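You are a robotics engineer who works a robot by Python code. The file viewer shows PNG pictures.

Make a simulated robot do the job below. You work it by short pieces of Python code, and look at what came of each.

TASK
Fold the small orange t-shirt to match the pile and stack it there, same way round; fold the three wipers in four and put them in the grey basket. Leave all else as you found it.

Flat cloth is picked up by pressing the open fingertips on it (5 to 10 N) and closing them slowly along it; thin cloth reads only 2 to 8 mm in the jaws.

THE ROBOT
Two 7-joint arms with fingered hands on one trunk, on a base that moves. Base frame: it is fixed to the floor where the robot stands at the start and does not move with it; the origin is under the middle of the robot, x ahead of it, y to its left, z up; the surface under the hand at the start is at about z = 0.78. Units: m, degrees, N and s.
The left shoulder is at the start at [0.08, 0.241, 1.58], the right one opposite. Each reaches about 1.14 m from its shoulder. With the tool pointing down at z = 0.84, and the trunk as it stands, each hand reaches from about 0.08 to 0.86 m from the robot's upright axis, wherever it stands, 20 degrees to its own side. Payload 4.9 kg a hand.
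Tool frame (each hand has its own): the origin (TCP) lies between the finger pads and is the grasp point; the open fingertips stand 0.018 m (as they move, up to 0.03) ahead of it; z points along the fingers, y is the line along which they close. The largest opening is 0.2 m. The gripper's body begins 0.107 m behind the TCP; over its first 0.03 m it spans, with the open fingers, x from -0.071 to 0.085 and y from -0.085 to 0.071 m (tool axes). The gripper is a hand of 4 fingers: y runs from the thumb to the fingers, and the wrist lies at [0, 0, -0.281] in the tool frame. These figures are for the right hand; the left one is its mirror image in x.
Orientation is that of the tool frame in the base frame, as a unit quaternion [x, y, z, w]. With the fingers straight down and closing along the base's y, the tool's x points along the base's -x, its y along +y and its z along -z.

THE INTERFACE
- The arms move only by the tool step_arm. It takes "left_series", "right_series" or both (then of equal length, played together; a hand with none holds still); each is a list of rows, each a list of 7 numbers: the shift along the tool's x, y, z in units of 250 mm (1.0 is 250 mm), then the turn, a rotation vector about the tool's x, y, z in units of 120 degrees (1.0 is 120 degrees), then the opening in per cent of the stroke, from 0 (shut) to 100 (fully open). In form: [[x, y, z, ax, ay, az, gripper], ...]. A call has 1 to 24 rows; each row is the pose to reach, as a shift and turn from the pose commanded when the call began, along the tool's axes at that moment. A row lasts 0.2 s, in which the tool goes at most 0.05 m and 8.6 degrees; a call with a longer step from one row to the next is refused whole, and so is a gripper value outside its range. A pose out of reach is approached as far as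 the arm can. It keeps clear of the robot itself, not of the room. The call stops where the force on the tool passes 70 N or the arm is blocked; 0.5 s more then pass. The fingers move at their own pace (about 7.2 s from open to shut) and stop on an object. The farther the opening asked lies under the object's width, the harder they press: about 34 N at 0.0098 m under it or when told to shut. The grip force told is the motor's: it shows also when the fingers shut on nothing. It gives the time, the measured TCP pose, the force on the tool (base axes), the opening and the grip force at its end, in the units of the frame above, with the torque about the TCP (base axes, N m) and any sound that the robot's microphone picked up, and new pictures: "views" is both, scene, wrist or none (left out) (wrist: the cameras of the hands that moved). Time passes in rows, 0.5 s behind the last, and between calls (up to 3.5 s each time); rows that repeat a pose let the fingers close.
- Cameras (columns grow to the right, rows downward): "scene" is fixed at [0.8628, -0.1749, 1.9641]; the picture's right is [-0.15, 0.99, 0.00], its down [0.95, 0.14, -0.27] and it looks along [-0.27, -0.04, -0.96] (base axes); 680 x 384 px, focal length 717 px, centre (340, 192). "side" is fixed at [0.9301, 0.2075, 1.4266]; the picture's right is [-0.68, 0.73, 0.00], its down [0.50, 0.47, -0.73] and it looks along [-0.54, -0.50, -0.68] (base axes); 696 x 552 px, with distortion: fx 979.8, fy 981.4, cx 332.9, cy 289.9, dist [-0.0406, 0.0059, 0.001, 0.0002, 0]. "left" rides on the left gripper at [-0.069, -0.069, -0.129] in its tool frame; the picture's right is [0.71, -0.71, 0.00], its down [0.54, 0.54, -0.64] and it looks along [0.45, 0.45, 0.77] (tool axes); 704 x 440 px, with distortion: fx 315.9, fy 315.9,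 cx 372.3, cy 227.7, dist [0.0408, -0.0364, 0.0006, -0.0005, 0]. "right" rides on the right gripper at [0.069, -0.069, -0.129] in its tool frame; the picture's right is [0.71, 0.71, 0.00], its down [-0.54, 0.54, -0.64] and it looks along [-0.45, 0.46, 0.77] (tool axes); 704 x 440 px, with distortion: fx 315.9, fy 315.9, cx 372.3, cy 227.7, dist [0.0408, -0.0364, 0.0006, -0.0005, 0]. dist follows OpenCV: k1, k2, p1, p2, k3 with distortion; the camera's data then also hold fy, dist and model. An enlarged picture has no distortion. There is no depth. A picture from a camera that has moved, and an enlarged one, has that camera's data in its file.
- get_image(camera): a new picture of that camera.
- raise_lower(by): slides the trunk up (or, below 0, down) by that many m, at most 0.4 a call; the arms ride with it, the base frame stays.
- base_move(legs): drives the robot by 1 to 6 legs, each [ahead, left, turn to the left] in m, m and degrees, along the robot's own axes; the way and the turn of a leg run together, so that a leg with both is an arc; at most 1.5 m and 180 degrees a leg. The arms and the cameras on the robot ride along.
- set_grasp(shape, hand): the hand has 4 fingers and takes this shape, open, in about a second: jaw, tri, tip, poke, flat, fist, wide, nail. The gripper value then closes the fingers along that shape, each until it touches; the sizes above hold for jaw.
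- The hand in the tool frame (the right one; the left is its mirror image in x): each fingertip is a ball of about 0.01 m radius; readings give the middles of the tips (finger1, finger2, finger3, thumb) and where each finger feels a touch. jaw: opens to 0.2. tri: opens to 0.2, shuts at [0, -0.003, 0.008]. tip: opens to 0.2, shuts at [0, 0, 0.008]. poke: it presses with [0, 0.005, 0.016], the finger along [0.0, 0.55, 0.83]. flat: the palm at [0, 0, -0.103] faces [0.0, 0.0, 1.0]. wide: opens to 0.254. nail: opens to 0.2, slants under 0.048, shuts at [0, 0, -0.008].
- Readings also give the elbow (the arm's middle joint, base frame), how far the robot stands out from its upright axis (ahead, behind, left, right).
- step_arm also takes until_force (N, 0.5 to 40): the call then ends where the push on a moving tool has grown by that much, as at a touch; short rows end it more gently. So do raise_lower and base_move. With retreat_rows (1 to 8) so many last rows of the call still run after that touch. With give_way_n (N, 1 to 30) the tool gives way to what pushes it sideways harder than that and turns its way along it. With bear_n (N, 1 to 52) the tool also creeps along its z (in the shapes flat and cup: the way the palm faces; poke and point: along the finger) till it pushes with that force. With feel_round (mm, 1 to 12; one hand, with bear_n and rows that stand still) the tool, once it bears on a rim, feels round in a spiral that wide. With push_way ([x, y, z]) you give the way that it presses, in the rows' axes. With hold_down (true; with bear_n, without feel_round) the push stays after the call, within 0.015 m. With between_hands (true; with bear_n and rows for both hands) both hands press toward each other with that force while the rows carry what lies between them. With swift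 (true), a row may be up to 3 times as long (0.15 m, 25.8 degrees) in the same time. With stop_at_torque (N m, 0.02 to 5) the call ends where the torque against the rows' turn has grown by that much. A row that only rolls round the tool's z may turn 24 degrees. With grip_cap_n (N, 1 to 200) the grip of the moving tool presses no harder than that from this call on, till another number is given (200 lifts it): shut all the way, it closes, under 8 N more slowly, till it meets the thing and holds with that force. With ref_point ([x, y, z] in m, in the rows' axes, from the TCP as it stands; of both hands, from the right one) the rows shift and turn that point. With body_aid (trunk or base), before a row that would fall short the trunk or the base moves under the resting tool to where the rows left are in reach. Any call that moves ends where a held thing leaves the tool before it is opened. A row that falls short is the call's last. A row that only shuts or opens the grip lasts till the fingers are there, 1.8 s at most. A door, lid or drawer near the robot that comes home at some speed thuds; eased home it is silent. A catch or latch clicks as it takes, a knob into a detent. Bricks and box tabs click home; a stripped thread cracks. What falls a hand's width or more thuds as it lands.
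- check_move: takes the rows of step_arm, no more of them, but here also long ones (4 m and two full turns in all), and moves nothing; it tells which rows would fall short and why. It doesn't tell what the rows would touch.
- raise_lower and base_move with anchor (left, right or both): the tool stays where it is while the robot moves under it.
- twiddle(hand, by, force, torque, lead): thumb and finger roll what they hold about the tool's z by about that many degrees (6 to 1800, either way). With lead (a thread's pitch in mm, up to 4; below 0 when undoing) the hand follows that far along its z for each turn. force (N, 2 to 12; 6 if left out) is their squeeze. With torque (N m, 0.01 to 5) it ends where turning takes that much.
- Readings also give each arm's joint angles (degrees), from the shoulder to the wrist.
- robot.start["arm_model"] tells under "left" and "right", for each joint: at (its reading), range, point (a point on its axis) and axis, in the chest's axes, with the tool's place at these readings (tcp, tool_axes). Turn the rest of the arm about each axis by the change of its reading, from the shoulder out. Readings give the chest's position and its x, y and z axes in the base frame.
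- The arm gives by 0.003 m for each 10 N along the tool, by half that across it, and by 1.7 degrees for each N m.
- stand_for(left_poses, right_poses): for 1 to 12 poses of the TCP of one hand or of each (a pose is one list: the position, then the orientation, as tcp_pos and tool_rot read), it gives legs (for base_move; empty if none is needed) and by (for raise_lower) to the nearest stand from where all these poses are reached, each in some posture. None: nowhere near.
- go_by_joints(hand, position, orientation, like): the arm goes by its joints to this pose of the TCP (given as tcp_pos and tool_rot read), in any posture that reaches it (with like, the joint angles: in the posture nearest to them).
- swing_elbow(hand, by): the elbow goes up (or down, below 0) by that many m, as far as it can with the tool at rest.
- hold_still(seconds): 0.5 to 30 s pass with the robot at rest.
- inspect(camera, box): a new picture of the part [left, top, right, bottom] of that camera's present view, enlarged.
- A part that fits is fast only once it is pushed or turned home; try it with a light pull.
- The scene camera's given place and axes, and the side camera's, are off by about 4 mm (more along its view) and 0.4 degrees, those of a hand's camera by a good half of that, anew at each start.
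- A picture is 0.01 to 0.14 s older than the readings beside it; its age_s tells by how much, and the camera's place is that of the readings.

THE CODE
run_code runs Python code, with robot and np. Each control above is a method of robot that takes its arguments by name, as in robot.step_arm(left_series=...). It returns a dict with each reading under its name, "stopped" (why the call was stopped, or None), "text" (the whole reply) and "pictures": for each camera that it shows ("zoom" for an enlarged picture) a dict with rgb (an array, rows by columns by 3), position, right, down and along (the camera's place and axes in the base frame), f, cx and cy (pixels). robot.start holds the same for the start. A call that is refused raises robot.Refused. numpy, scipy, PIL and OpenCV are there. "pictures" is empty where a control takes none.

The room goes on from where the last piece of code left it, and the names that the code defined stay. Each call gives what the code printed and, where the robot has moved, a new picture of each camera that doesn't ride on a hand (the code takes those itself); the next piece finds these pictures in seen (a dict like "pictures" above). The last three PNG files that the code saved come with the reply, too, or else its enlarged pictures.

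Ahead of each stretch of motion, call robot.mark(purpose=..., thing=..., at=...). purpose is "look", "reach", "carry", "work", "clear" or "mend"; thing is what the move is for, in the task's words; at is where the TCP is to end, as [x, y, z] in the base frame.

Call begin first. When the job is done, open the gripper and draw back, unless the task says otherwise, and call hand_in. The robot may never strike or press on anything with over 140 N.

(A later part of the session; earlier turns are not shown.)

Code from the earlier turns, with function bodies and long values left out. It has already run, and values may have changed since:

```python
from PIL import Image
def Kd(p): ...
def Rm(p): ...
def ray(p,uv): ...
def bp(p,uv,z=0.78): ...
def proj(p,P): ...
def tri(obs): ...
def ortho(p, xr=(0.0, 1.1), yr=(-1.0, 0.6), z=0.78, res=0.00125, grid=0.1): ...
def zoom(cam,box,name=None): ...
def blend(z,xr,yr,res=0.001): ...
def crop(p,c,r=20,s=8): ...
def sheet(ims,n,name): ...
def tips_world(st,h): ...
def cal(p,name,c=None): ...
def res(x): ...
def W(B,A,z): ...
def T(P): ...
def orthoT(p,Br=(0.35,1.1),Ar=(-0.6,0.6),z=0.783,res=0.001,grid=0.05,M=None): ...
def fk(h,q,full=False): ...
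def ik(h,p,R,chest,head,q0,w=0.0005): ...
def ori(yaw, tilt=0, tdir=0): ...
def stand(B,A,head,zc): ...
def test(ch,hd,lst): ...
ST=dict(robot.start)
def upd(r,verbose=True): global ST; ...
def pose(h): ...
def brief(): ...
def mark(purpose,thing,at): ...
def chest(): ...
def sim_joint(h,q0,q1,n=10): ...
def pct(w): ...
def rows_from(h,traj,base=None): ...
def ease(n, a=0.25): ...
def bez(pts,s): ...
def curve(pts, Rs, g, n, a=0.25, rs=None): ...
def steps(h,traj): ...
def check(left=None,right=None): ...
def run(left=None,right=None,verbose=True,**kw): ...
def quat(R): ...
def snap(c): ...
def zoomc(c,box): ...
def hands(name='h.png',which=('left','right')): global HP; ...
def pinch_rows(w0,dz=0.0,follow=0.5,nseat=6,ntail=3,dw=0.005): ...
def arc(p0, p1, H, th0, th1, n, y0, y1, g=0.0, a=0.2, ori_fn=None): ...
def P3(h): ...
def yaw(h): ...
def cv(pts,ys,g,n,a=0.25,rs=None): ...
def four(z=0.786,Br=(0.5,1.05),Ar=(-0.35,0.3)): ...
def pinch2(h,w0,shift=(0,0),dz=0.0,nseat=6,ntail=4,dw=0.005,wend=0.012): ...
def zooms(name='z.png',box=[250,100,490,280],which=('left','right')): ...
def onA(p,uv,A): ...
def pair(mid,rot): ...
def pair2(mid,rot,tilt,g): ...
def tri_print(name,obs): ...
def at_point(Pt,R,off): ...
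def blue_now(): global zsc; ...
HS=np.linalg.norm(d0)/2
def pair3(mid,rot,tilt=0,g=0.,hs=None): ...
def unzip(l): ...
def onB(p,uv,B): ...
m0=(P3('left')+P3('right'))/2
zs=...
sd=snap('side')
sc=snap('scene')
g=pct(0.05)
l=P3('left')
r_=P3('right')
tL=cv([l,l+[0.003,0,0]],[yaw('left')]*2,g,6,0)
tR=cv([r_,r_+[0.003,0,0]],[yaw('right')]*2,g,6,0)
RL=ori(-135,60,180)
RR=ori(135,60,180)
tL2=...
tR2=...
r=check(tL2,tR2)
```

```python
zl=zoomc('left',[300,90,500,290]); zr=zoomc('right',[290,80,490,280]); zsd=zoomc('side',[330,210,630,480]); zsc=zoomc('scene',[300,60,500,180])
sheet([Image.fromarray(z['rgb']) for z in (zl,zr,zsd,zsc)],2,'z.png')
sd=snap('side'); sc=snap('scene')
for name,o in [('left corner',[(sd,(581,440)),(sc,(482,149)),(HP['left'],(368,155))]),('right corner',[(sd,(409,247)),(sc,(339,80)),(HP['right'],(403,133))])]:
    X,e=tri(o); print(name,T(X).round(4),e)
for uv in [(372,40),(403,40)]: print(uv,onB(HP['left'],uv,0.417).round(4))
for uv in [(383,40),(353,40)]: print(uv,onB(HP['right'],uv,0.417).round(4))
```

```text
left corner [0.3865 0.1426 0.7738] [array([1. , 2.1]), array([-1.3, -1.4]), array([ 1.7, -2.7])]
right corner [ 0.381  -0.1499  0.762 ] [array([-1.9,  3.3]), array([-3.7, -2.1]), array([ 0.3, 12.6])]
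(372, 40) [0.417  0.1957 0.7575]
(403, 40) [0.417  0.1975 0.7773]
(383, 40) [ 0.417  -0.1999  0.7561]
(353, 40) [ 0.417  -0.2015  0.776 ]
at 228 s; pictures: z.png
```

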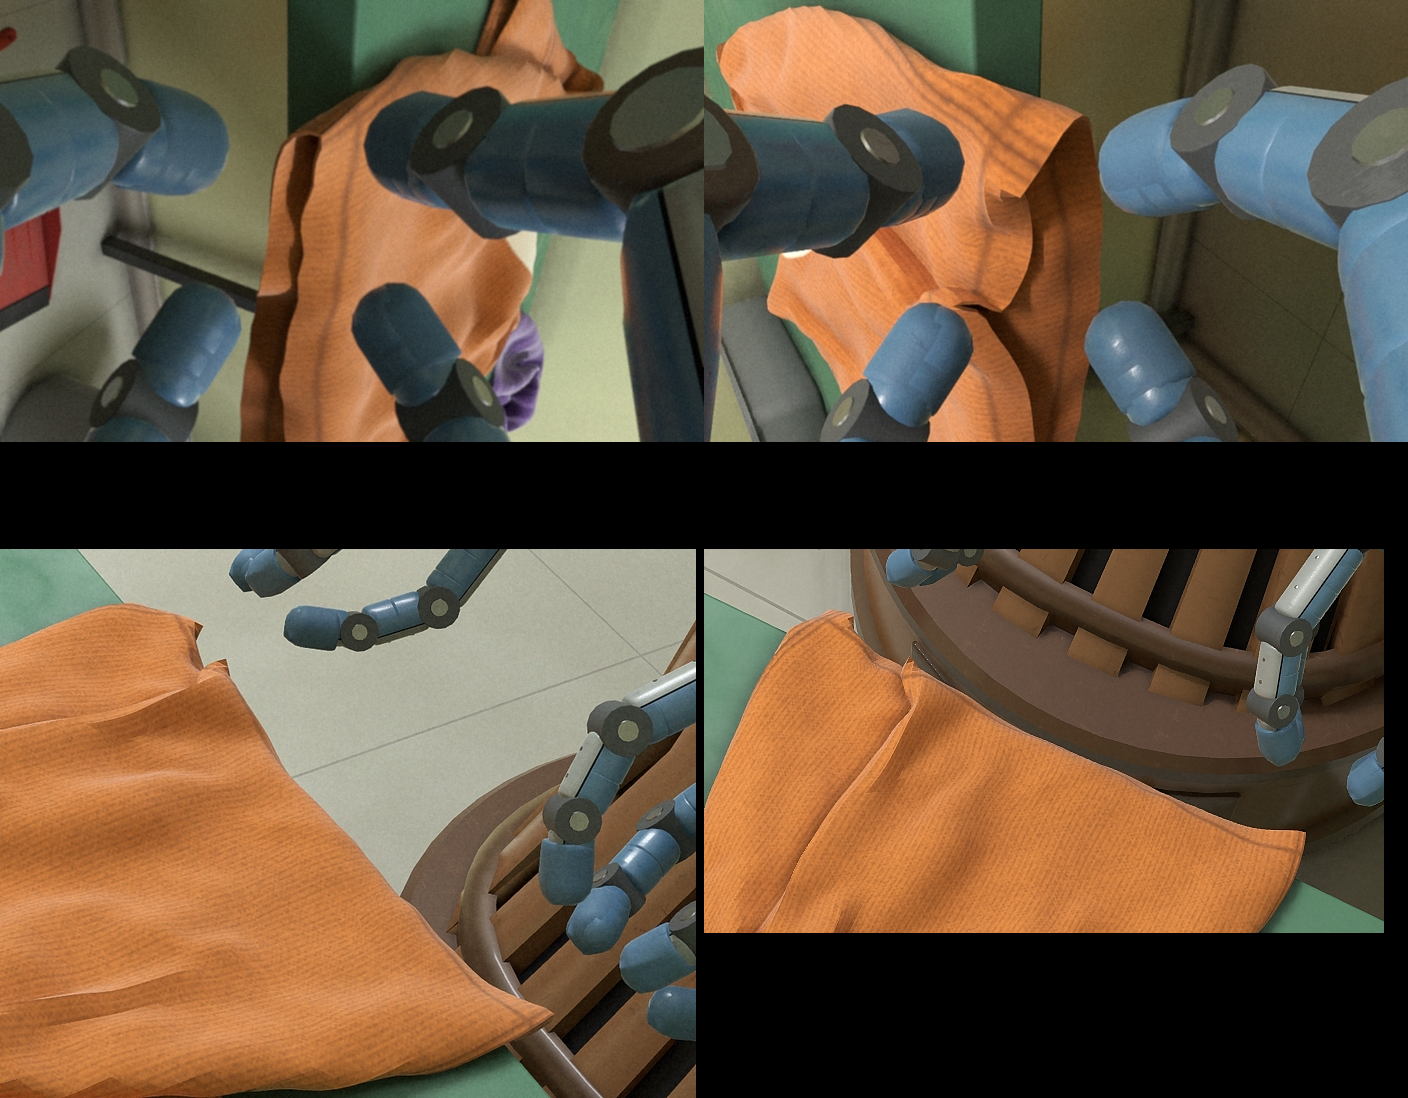

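```python
RL=ori(-135,70,180); RR=ori(135,70,180); g=pct(0.06)
pl,Rl=pose('left');pr,Rr=pose('right')
tL=curve([pl,W(0.35,0.133,0.772),W(0.375,0.132,0.772),W(0.404,0.132,0.772)],[Rl,RL,RL],g,12,rs=[0,0.5,1])
tR=curve([pr,W(0.35,-0.140,0.773),W(0.375,-0.140,0.773),W(0.404,-0.140,0.773)],[Rr,RR,RR],g,12,rs=[0,0.5,1])
r=check(tL,tR)
if 'every row' in r['text']:
    mark('mend','small orange t-shirt',W(0.404,0.132,0.772)); run(tL,tR,until_force=8)
    zooms(box=[260,80,500,290])
```

```text
left max step (np.float64(0.0074), np.float64(2.0))
right max step (np.float64(0.0074), np.float64(2.1))
every row is in reach
left fingertips at the last pose, as now bent (base frame): [[0.432, 0.017, 0.746], [0.416, -0.03, 0.746], [0.432, -0.036, 0.792], [0.448, 0.011, 0.792]]
right fingertips at the last pose, as now bent (base frame): [[0.328, -0.286, 0.747], [0.344, -0.24, 0.748], [0.359, -0.245, 0.794], [0.343, -0.292, 0.794]]
t 233.2 stopped: None | base [-0.1155, -0.0194, -18.8] chest z 1.5204
  left [0.4036 0.1314 0.7714] yaw -109 z [ 0.94  0.   -0.34] w 0.0595 gf 0.0 F [-0.1  3.6  0.7] q [-23, -28, 1, 88, -110, -22, -15] el [-0.18  0.25  1.1 ]
  right [ 0.4043 -0.1398  0.7733] yaw 109 z [ 0.94  0.   -0.34] w 0.0583 gf 0.1 F [ 0.   0.  -1.3] q [-13, -24, -14, 85, -105, -28, -24] el [-0.16 -0.32  1.09]
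at 233 s; pictures: scene, side, z.png
```

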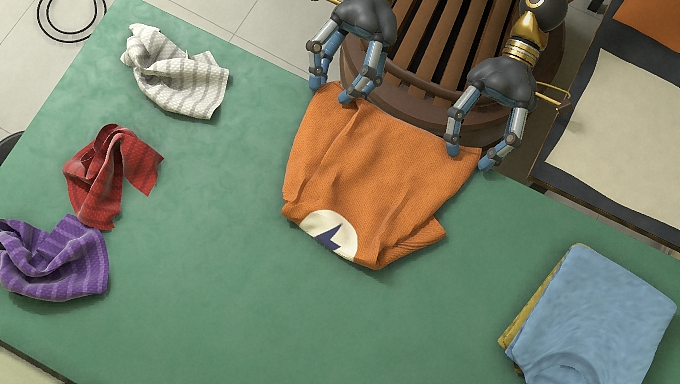

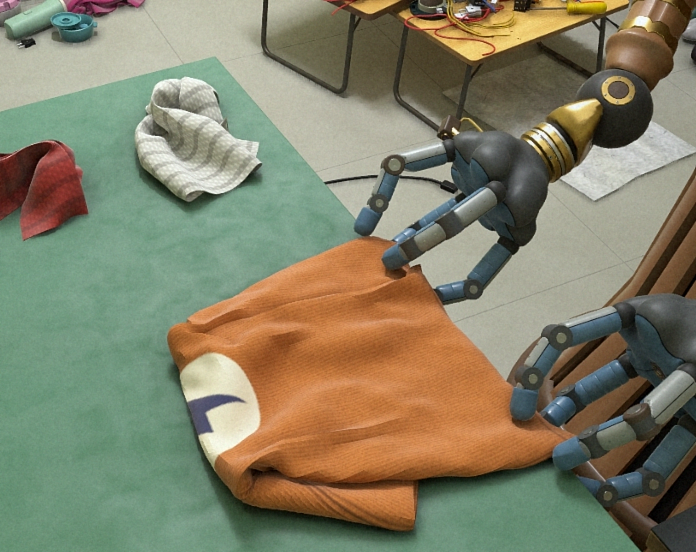

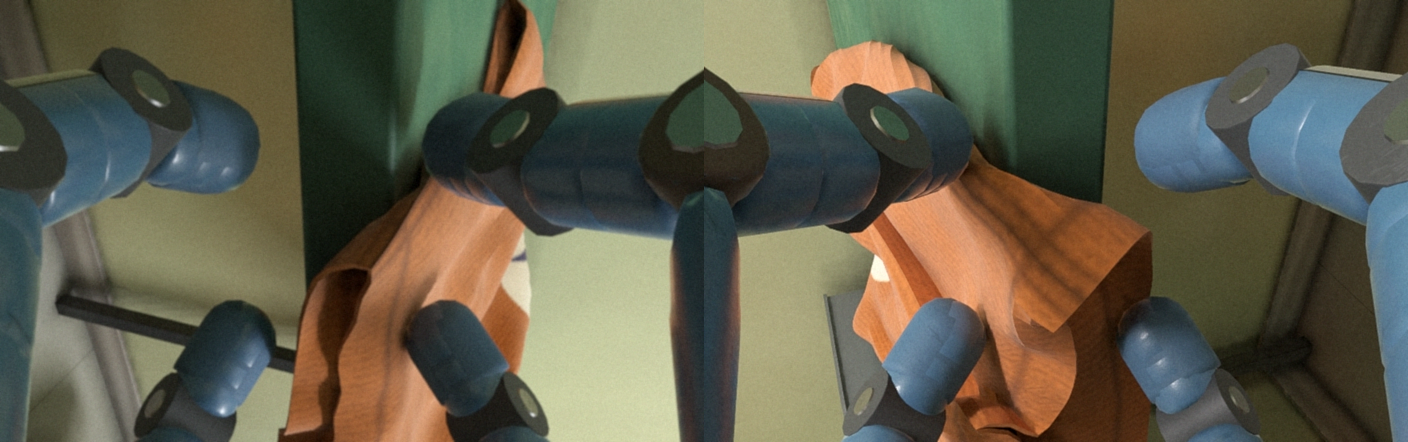

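```python
def close_rows(h,w0,shiftT,n=None,ntail=3):
    p,R=pose(h); n=n or int(round(w0/0.005)); out=[]
    for k in range(1,n+1):
        w=w0*(1-k/n); f=min(1,k/(0.85*n))
        out.append((p+W(*shiftT)*f,R,pct(w if w>=0.012 else 0)))
    return out+[out[-1]]*ntail
mark('mend','small orange t-shirt',W(0.393,0.132,0.779))
run(close_rows('left',0.06,(-0.011,0,0.007)),close_rows('right',0.06,(-0.011,0,0.006)),grip_cap_n=25)
zooms(box=[260,80,500,290])
```

```text
t 236.2 stopped: None | base [-0.1155, -0.0194, -18.8] chest z 1.5205
  left [0.3926 0.132  0.7789] yaw -109 z [ 0.94  0.   -0.34] w 0.0268 gf 25.3 F [ 0.4  2.7 -0.7] q [-22, -29, 1, 90, -110, -22, -16] el [-0.19  0.26  1.11]
  right [ 0.3934 -0.139   0.7799] yaw 109 z [ 0.94  0.   -0.34] w 0.0178 gf 24.9 F [ 1.2 -1.1  1.4] q [-12, -25, -16, 87, -106, -28, -24] el [-0.17 -0.32  1.1 ]
at 237 s; pictures: scene, side, z.png
```

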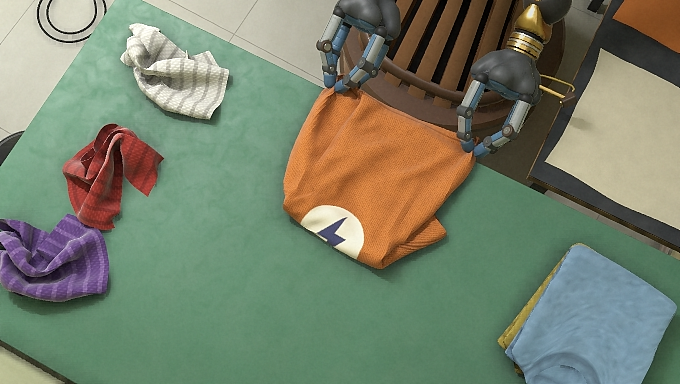

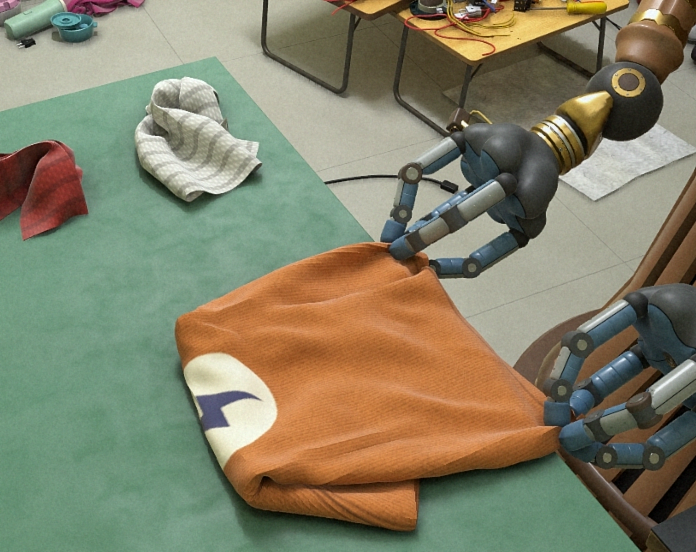

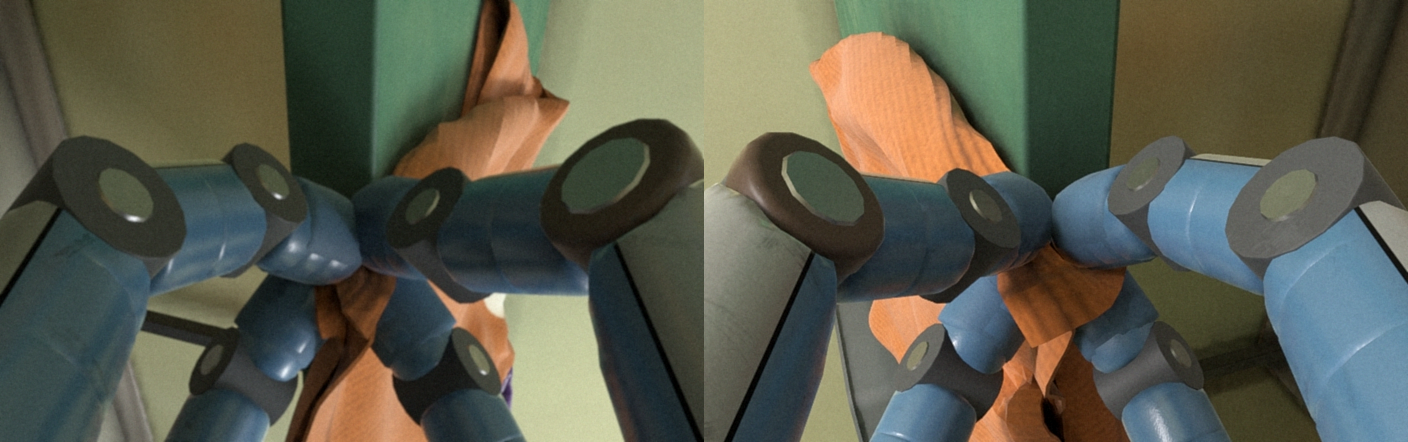

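```python
RL2=ori(-135,45,180); RR2=ori(135,45,180)
pl,Rl=pose('left');pr,Rr=pose('right')
tL=curve([pl,W(0.39,0.14,0.86),W(0.40,0.155,1.05)],[Rl,RL2],0,18)
tR=curve([pr,W(0.39,-0.147,0.86),W(0.40,-0.165,1.05)],[Rr,RR2],0,18)
r=check(tL,tR)
if 'every row' in r['text']:
    mark('mend','small orange t-shirt',W(0.40,0.155,1.30)); r=run(tL,tR)
    if not r['stopped']: r=upd(robot.raise_lower(by=0.27))
    hands()
```

```text
left max step (np.float64(0.0185), np.float64(1.7))
right max step (np.float64(0.0184), np.float64(1.7))
every row is in reach
left fingertips at the last pose, as now bent (base frame): [[0.43, 0.025, 1.047], [0.423, 0.01, 1.042], [0.436, 0.005, 1.055], [0.442, 0.022, 1.055]]
right fingertips at the last pose, as now bent (base frame): [[0.318, -0.293, 1.04], [0.325, -0.277, 1.04], [0.339, -0.28, 1.053], [0.331, -0.298, 1.052]]
t 245.2 stopped: None | base [-0.1155, -0.0194, -18.8] chest z 1.52
  left [0.4009 0.1545 1.05  ] yaw -125 z [ 0.71 -0.   -0.71] w 0.0268 gf 25.1 F [-1.1 -3.1 -1.2] q [-43, -30, 24, 143, -7, -74, -109] el [-0.15  0.33  1.11]
  right [ 0.4002 -0.1627  1.0496] yaw 126 z [ 0.71 -0.   -0.71] w 0.0177 gf 24.5 F [-0.1  4.2 -0.7] q [-16, -22, -11, 140, -22, -77, -113] el [-0.15 -0.33  1.09]
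t 249.2 stopped: None | base [-0.1155, -0.0194, -18.8] chest z 1.7901
  left [0.4011 0.1547 1.3191] yaw -125 z [ 0.71 -0.   -0.71] w 0.0268 gf 25.4 F [ 0.1 -2.3 -0.1] q [-43, -30, 23, 143, -7, -74, -109] el [-0.15  0.33  1.38]
  right [ 0.4005 -0.1624  1.3194] yaw 126 z [ 0.71 -0.   -0.71] w 0.0177 gf 25.0 F [ 0.2  2.6 -0.9] q [-16, -22, -11, 140, -22, -76, -113] el [-0.15 -0.32  1.36]
at 250 s; pictures: scene, side, h.png
```

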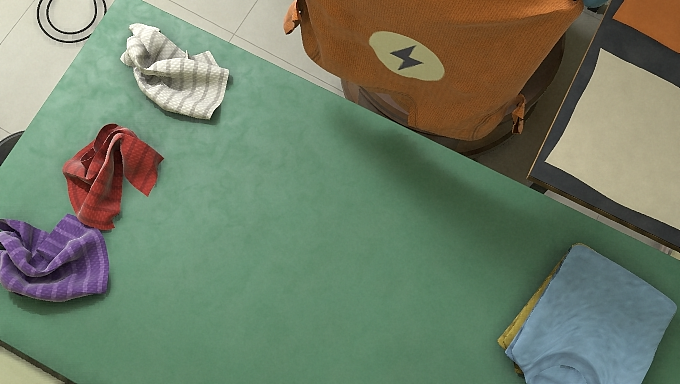

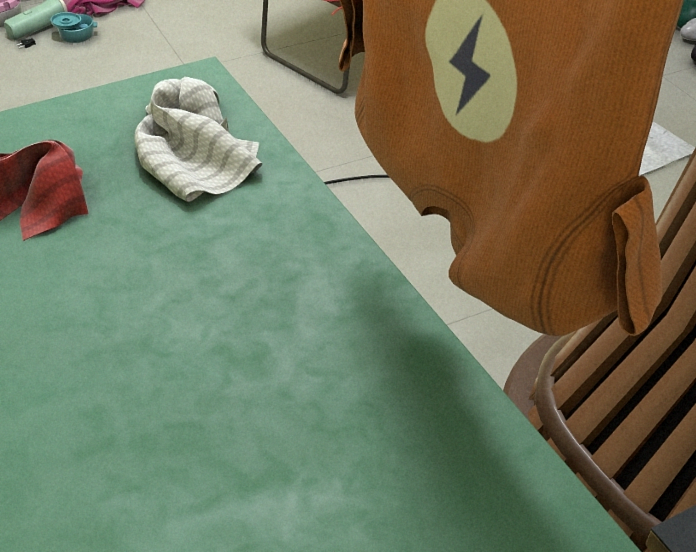

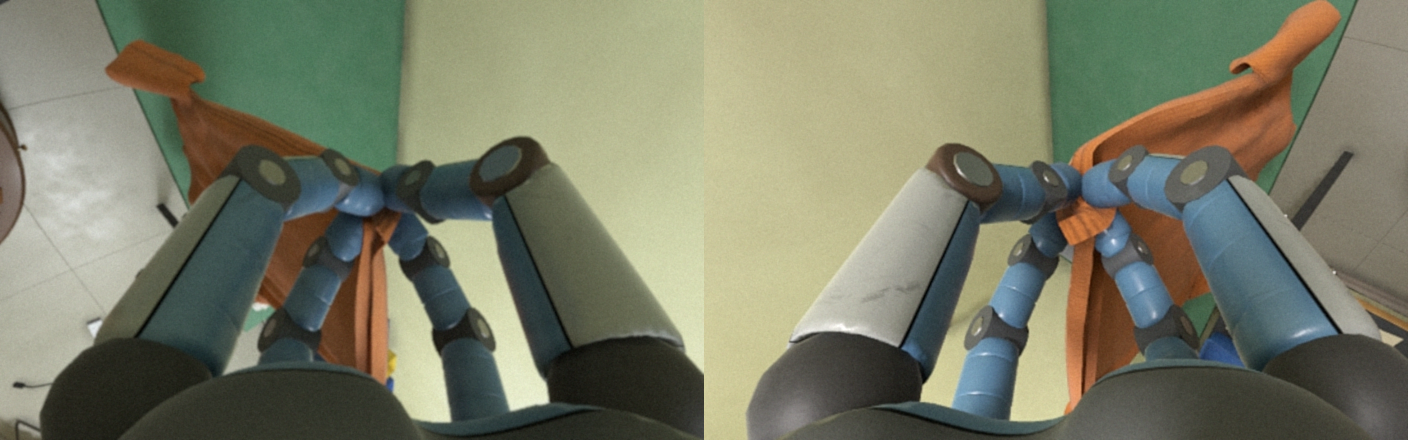

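```python
AL,AR=0.160,-0.156
RL3=ori(-135,30,180); RR3=ori(135,30,180)
pl,Rl=pose('left');pr,Rr=pose('right')
tL=curve([pl,W(0.355,AL,1.30)],[Rl,RL3],0,6); tR=curve([pr,W(0.355,AR,1.30)],[Rr,RR3],0,6)
r=check(tL,tR)
mark('mend','small orange t-shirt',W(0.90,AL,0.82))
run(tL,tR,verbose=False); r=upd(robot.raise_lower(by=-0.39))
pl,Rl=pose('left');pr,Rr=pose('right')
tL=curve([pl,W(0.43,AL,0.84),W(0.55,AL,0.825),W(0.69,AL,0.82)],[Rl,RL3,ori(-135)],0,24,0.15,rs=[0,0.5,1])
tR=curve([pr,W(0.43,AR,0.84),W(0.55,AR,0.825),W(0.69,AR,0.82)],[Rr,RR3,ori(135)],0,24,0.15,rs=[0,0.5,1])
r=check(tL,tR)
if 'every row' in r['text']: run(tL,tR)
```

```text
left max step (np.float64(0.0101), np.float64(3.0))
right max step (np.float64(0.01), np.float64(3.0))
every row is in reach
left fingertips at the last pose, as now bent (base frame): [[0.387, 0.045, 1.299], [0.379, 0.03, 1.295], [0.394, 0.025, 1.303], [0.4, 0.042, 1.303]]
right fingertips at the last pose, as now bent (base frame): [[0.275, -0.271, 1.291], [0.281, -0.255, 1.292], [0.298, -0.258, 1.3], [0.29, -0.276, 1.301]]
t 259.0 stopped: None | base [-0.1155, -0.0194, -18.8] chest z 1.4001
  left [0.3547 0.1592 0.912 ] yaw -131 z [ 0.5  -0.   -0.87] w 0.0267 gf 25.4 F [ 0.5 -3.   0.9] q [-43, -26, 27, 145, 1, -92, -113] el [-0.13  0.31  0.98]
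  right [ 0.3542 -0.156   0.9117] yaw 131 z [ 0.5   0.   -0.87] w 0.0177 gf 25.0 F [-0.4  2.  -1.1] q [-14, -18, -13, 141, -17, -96, -115] el [-0.12 -0.31  0.96]
left max step (np.float64(0.0166), np.float64(2.8))
right max step (np.float64(0.0166), np.float64(2.8))
every row is in reach
left fingertips at the last pose, as now bent (base frame): [[0.704, -0.063, 0.818], [0.694, -0.077, 0.817], [0.712, -0.083, 0.816], [0.718, -0.065, 0.816]]
right fingertips at the last pose, as now bent (base frame): [[0.588, -0.381, 0.814], [0.595, -0.365, 0.814], [0.614, -0.369, 0.813], [0.606, -0.387, 0.814]]
t 264.6 stopped: None | base [-0.1155, -0.0194, -18.8] chest z 1.4006
  left [0.6906 0.1592 0.8198] yaw -135 z [ 0.  0. -1.] w 0.0267 gf 25.3 F [-2.9 -2.5  0.2] q [-22, 40, 36, 66, -22, -99, -146] el [0.28 0.09 1.08]
  right [ 0.6907 -0.1578  0.8194] yaw 135 z [ 0.  0. -1.] w 0.0177 gf 25.3 F [-1.5  3.6 -0.2] q [-8, 37, -4, 63, 3, -100, -122] el [ 0.28 -0.25  1.07]
at 265 s; pictures: scene, side
```

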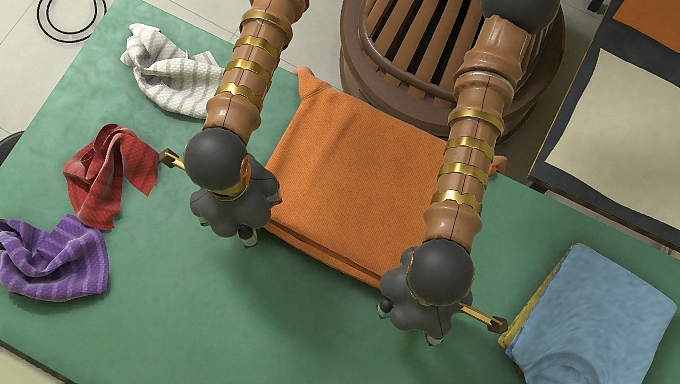

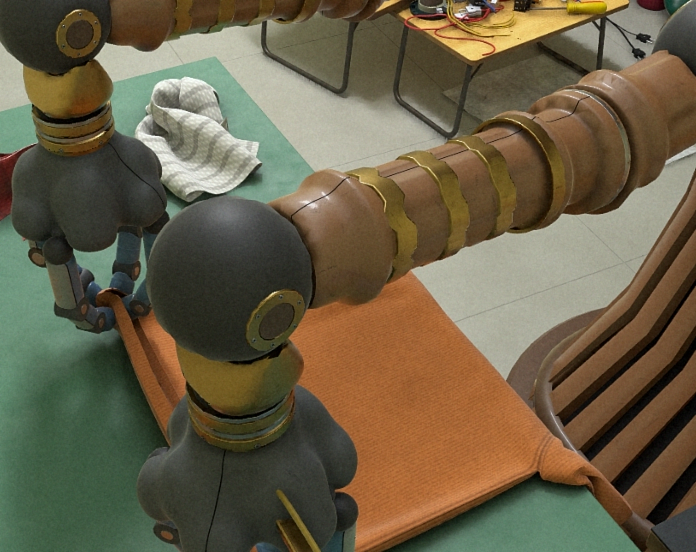

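```python
mark('mend','small orange t-shirt',W(0.895,AL,0.82))
r=upd(robot.base_move(legs=[[0.205,0.0,0.0]])); print(T([*ST['robot x, y, heading'][:2],0]))
hands(); four(0.785,(0.35,1.0),(-0.35,0.35))
```

```text
t 267.9 stopped: None | base [0.0829, -0.0857, -18.7] chest z 1.4006
  left [0.8968 0.1618 0.8197] yaw -135 z [ 0.    0.01 -1.  ] w 0.0267 gf 24.8 F [ 0.2 -3.3  0.7] q [-22, 40, 36, 66, -22, -99, -146] el [0.48 0.09 1.08]
  right [ 0.8971 -0.1555  0.8195] yaw 135 z [ 0.  0. -1.] w 0.0177 gf 25.2 F [-0.2  2.4 -1.8] q [-8, 37, -4, 63, 3, -100, -122] el [ 0.49 -0.25  1.07]
[ 0.10628468 -0.05404134  0.        ]
at 268 s; pictures: scene, side, h.png, o1.png
```

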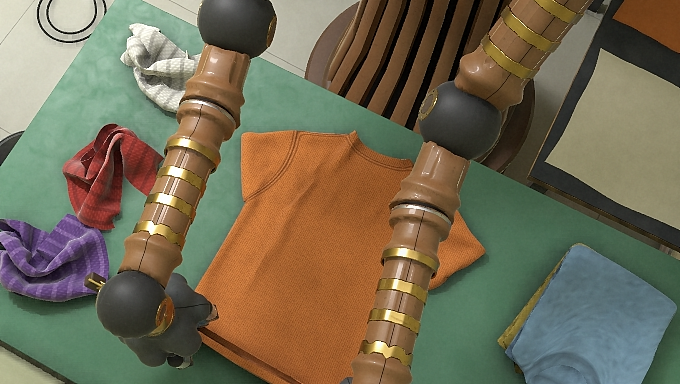

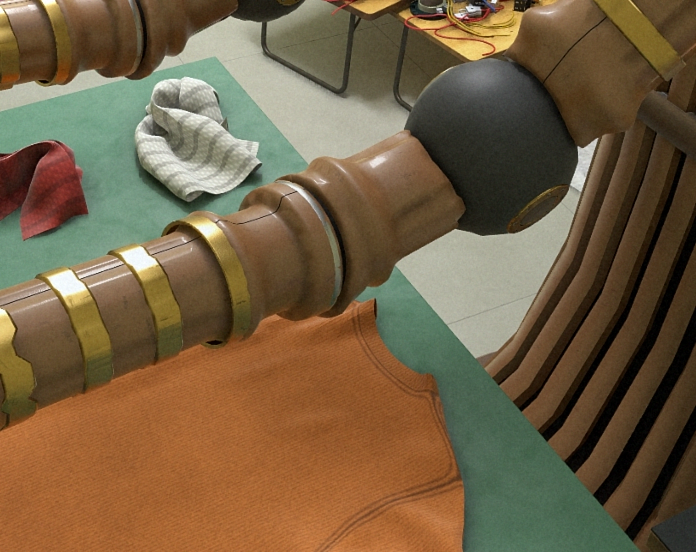

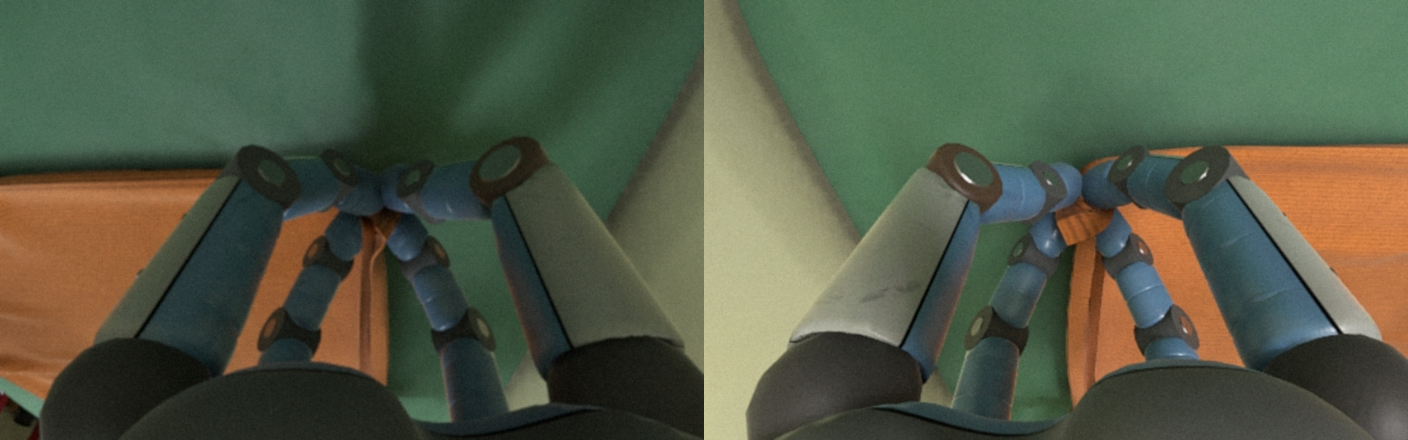

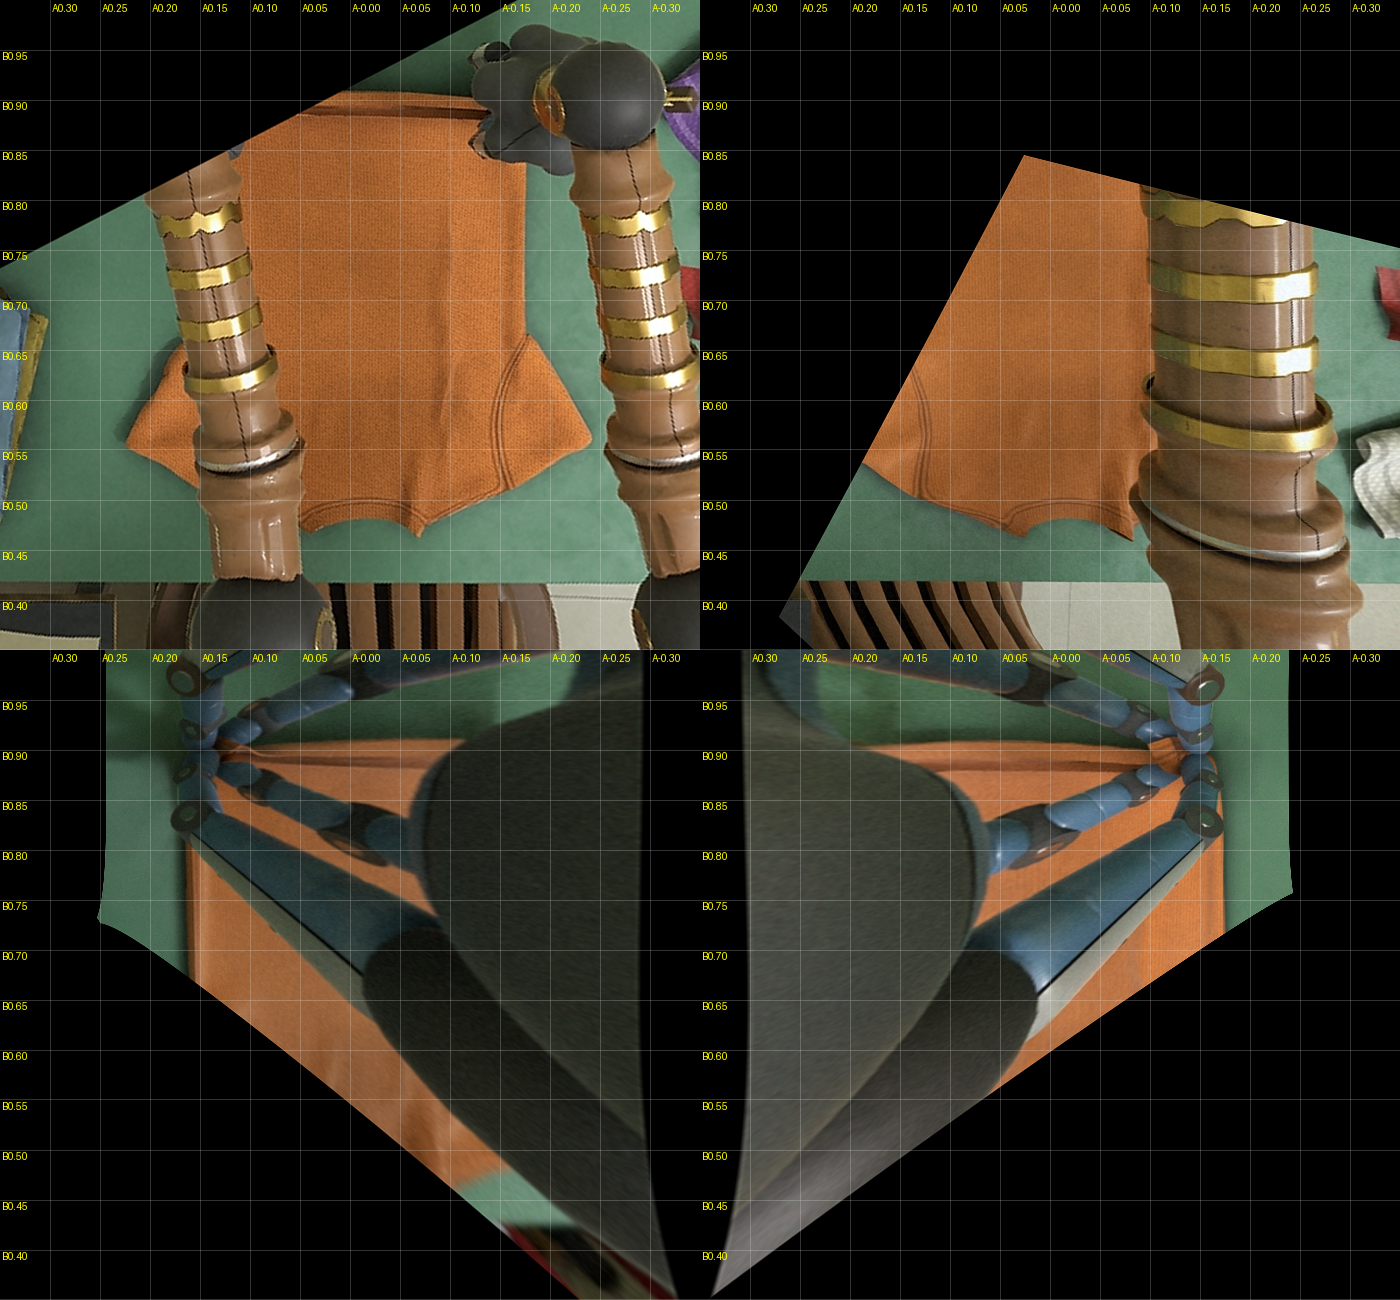

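```python
l=P3('left');r_=P3('right')
tL=cv([l,(0.908,0.161,0.808)],[-135,-135],0,3,0); tR=cv([r_,(0.908,-0.155,0.808)],[135,135],0,3,0)
aL=[]
for s in ease(20,0.15):
    th=np.pi*s; f=(1-np.cos(th))/2
    aL.append((W(0.908-0.012*np.sin(th)-0.004*f,0.161+(0.044-0.161)*f,0.808+0.038*np.sin(th)+0.004*f),ori(-135+140*s),0.))
r=check(tL+aL,tR+[tR[-1]]*20)
if 'every row' in r['text']:
    mark('work','small orange t-shirt',W(0.904,0.044,0.812)); run(tL+aL,tR+[tR[-1]]*20); hands(); four(0.785,(0.55,1.0),(-0.3,0.3))
```

```text
left max step (np.float64(0.0103), np.float64(7.8))
right max step (np.float64(0.0053), np.float64(0.2))
every row is in reach
left fingertips at the last pose, as now bent (base frame): [[0.864, -0.261, 0.812], [0.881, -0.255, 0.811], [0.871, -0.24, 0.81], [0.855, -0.249, 0.81]]
right fingertips at the last pose, as now bent (base frame): [[0.795, -0.447, 0.805], [0.802, -0.431, 0.804], [0.821, -0.435, 0.803], [0.813, -0.453, 0.804]]
t 273.3 stopped: None | base [0.0829, -0.0857, -18.7] chest z 1.401
  left [0.9039 0.0445 0.8124] yaw 5 z [ 0.  0. -1.] w 0.0266 gf 24.5 F [-0.1  0.8 -0.5] q [-38, 50, 61, 59, -42, -89, -6] el [ 0.49 -0.    1.13]
  right [ 0.9071 -0.1545  0.8091] yaw 135 z [ 0.  0. -1.] w 0.0177 gf 25.3 F [ 0.  -1.4 -1.2] q [-8, 39, -4, 59, 3, -97, -122] el [ 0.5  -0.24  1.08]
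at 273 s; pictures: scene, side, h.png, o1.png
```

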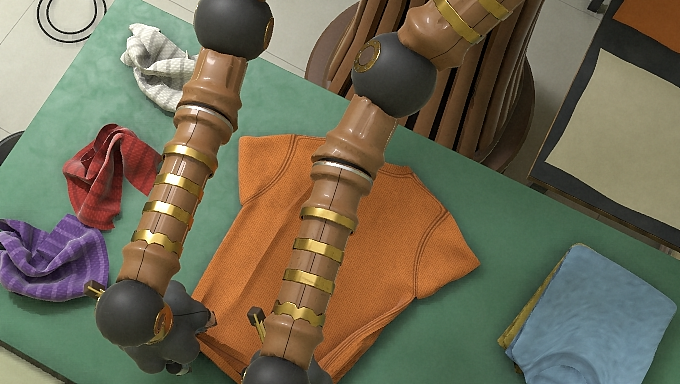

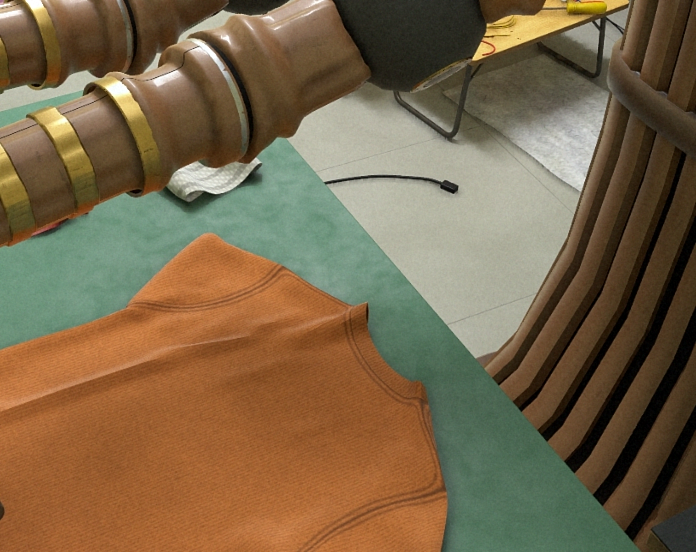

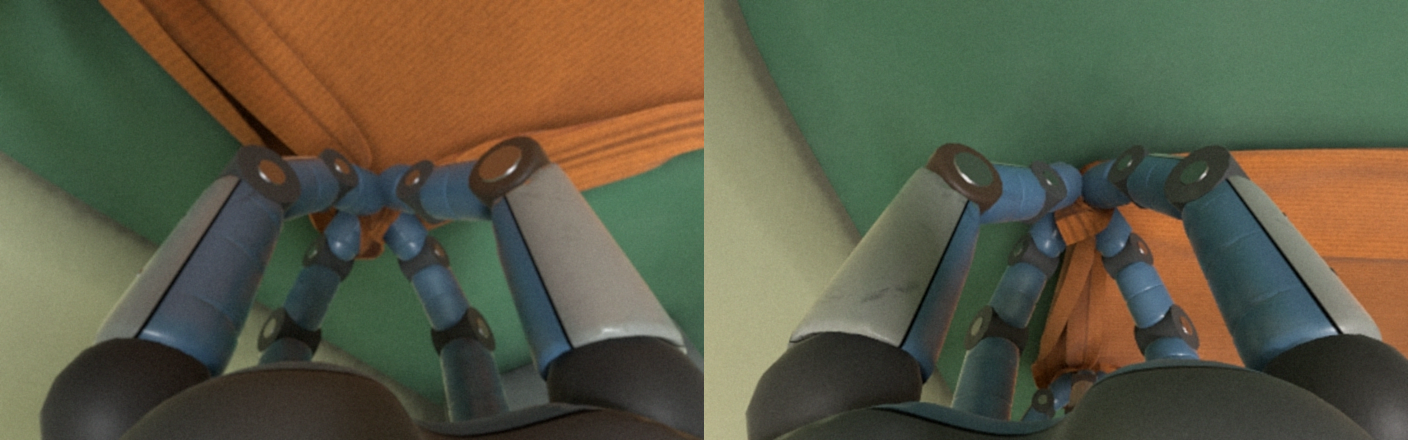

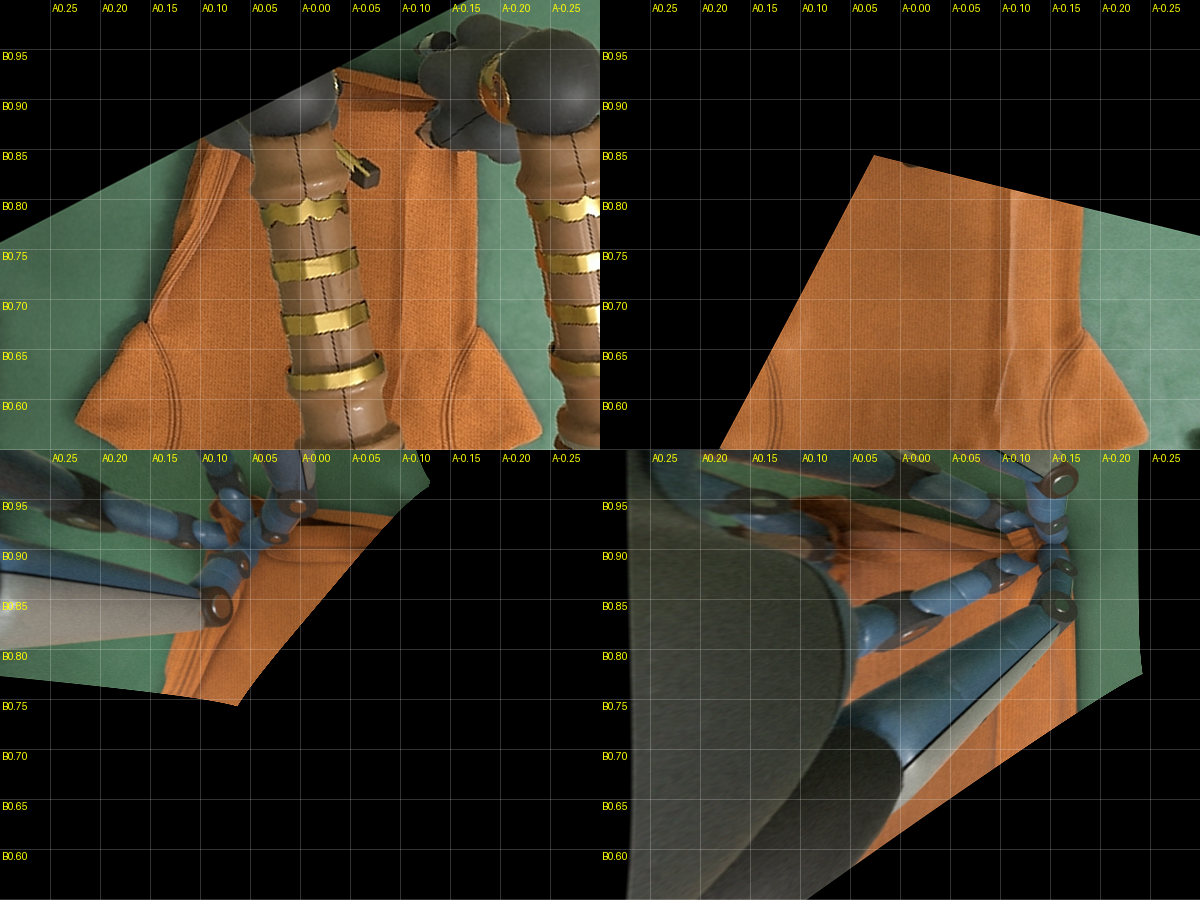

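```python
g=pct(0.045)
l=P3('left');r_=P3('right')
tL=cv([l,l+[0.012,0,0]],[5,5],g,6,0)+cv([l+[0.012,0,0],l+[0.02,0,0.09],(0.86,0.14,0.92),(0.82,0.17,0.91)],[5,5,-60],g,18,rs=[0,0.3,1])
aR=[]
for s in ease(18,0.15):
    th=np.pi*s; f=(1-np.cos(th))/2
    aR.append((W(r_[0]-0.008*np.sin(th)+0.003*f,r_[1]+(-0.048-r_[1])*f,0.809+0.036*np.sin(th)+0.003*f),ori(135-125*s),0.))
tR=[(W(*r_),ori(135),0.)]*6+aR
r=check(tL,tR)
if 'every row' in r['text']:
    mark('work','small orange t-shirt',W(0.91,-0.048,0.812)); run(tL,tR); hands(); four(0.785,(0.55,1.0),(-0.3,0.3))
```

```text
left max step (np.float64(0.0145), np.float64(6.3))
right max step (np.float64(0.0104), np.float64(7.8))
every row is in reach
left fingertips at the last pose, as now bent (base frame): [[0.821, -0.105, 0.91], [0.833, -0.118, 0.908], [0.843, -0.103, 0.907], [0.827, -0.093, 0.907]]
right fingertips at the last pose, as now bent (base frame): [[0.847, -0.329, 0.808], [0.857, -0.344, 0.807], [0.842, -0.357, 0.806], [0.832, -0.34, 0.806]]
t 279.3 stopped: None | base [0.0829, -0.0857, -18.7] chest z 1.4007
  left [0.8201 0.1693 0.9106] yaw -60 z [-0.  0. -1.] w 0.0445 gf 0.0 F [ 0.   1.4 -0.1] q [-36, 38, 51, 91, -31, -113, -82] el [0.44 0.04 1.06]
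  right [ 0.9101 -0.0475  0.8125] yaw 10 z [-0.01 -0.   -1.  ] w 0.0175 gf 25.1 F [-1.  -1.2  1.1] q [-26, 46, 17, 48, -12, -93, 3] el [ 0.51 -0.15  1.12]
at 279 s; pictures: scene, side, h.png, o1.png
```

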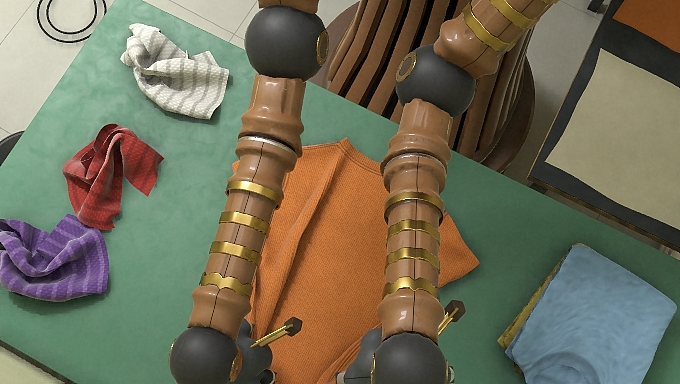

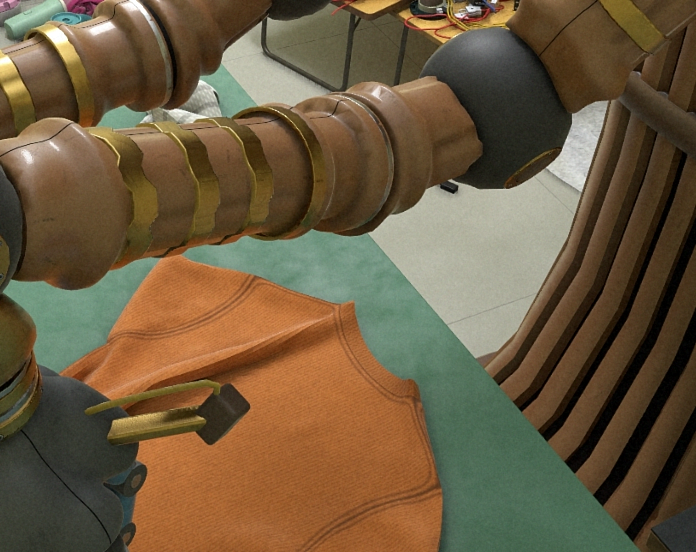

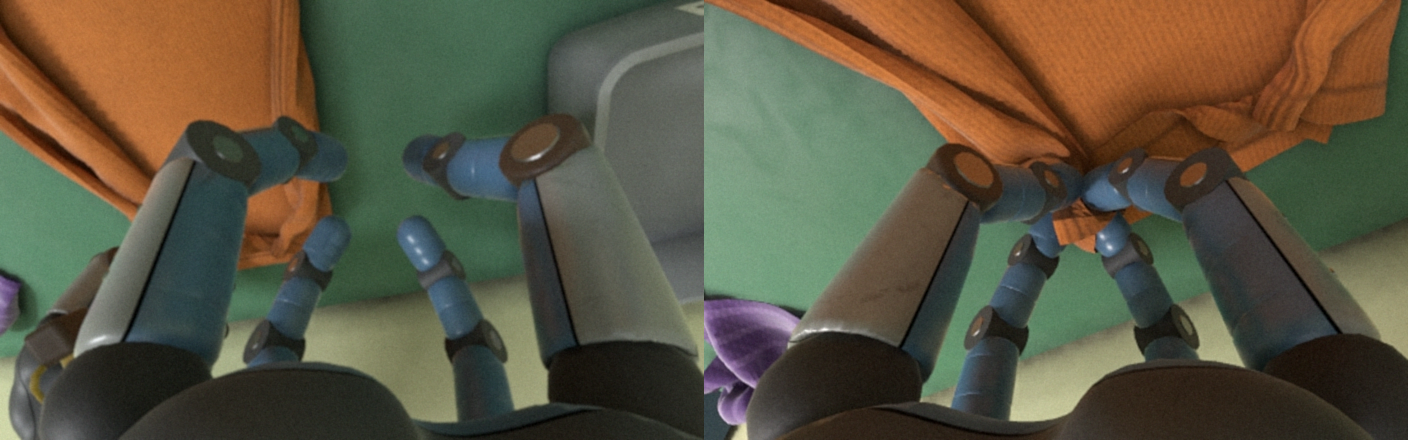

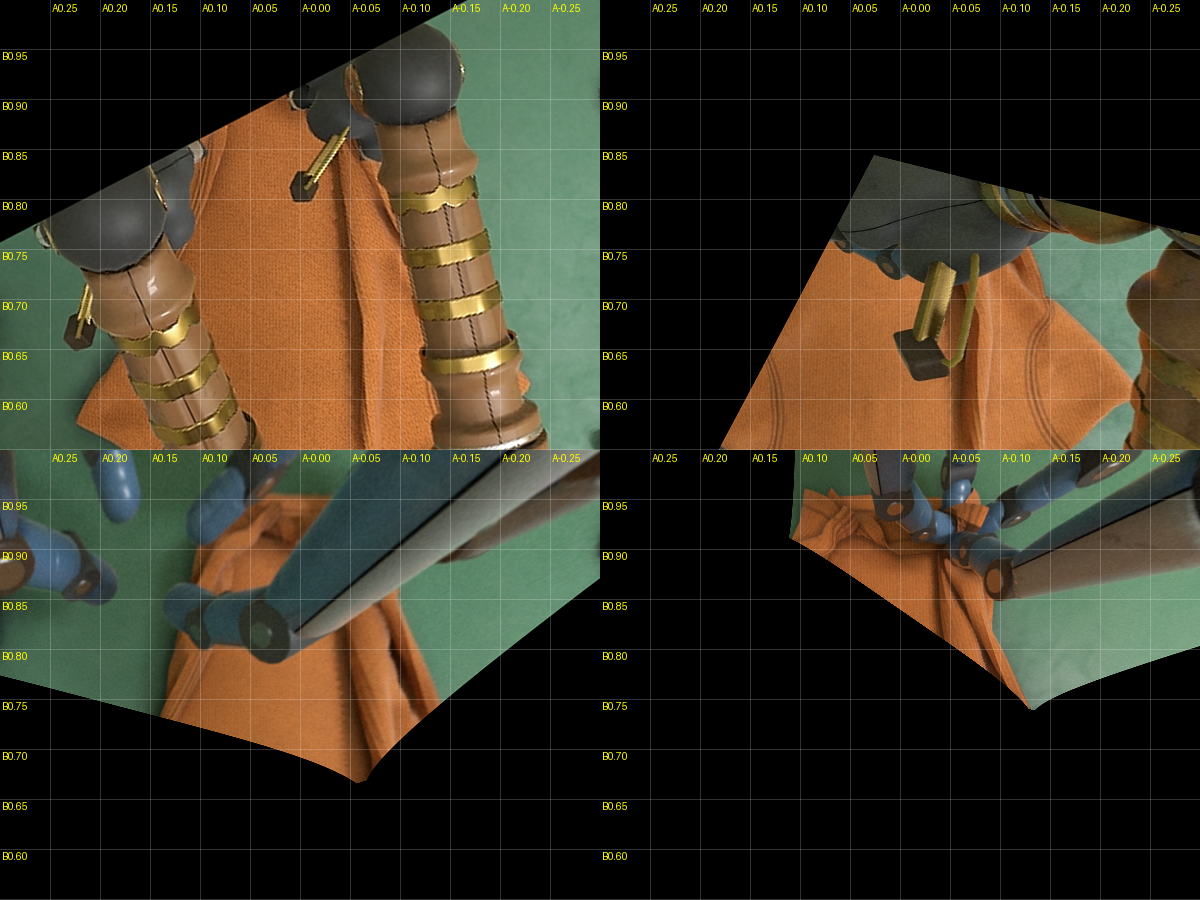

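```python
r_=P3('right')
tR=cv([r_,(0.905,-0.09,0.835),(0.905,-0.15,0.825),(0.905,-0.172,0.810)],[10,135],0,18,0.15)
mark('mend','small orange t-shirt',W(0.905,-0.172,0.81)); run(right=tR)
r=upd(robot.swing_elbow(hand='right',by=0.10))
ch,hd=chest()
for yw in (-58,122):
    q,ep,er,el=ik('left',W(0.60,0.0,0.90),ori(yw),ch,hd,np.array([35,50,-75,100,45,-100,-20.]))
    print(yw,q.round(0),ep,er,T(el).round(2))
```

```text
t 283.4 stopped: None | base [0.0829, -0.0857, -18.7] chest z 1.4004
  left [0.8201 0.1688 0.9107] yaw -60 z [-0.  0. -1.] w 0.0445 gf 0.2 F [ 0.1  1.4 -0.1] q [-36, 38, 51, 91, -31, -113, -82] el [0.44 0.04 1.06]
  right [ 0.9048 -0.1723  0.8095] yaw 135 z [ 0. -0. -1.] w 0.0175 gf 24.5 F [-0.2  0.3 -1.1] q [-7, 38, -4, 61, 2, -98, -124] el [ 0.49 -0.25  1.07]
t 286.5 stopped: None | base [0.0829, -0.0857, -18.7] chest z 1.4
  left [0.8198 0.1686 0.9107] yaw -60 z [-0.  0. -1.] w 0.0445 gf 0.0 F [-0.4  0.9  0.1] q [-36, 38, 51, 91, -31, -113, -82] el [0.44 0.04 1.06]
  right [ 0.9046 -0.1731  0.8096] yaw 135 z [ 0. -0. -1.] w 0.0174 gf 25.2 F [ 0.1 -0.1 -1.4] q [22, 58, -80, 61, 57, -82, -96] el [ 0.56 -0.4   1.17]
-58 [  43.   39.  -91.  120.   43. -112.    9.] 2.480898066423638e-07 8.667140712791513e-05 [0.42 0.35 1.05]
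122 [  36.   71. -109.  120.   64.  -84. -150.] 1.7450435296383832e-06 0.0007196980532628232 [0.55 0.41 1.24]
at 287 s; pictures: scene, side
```

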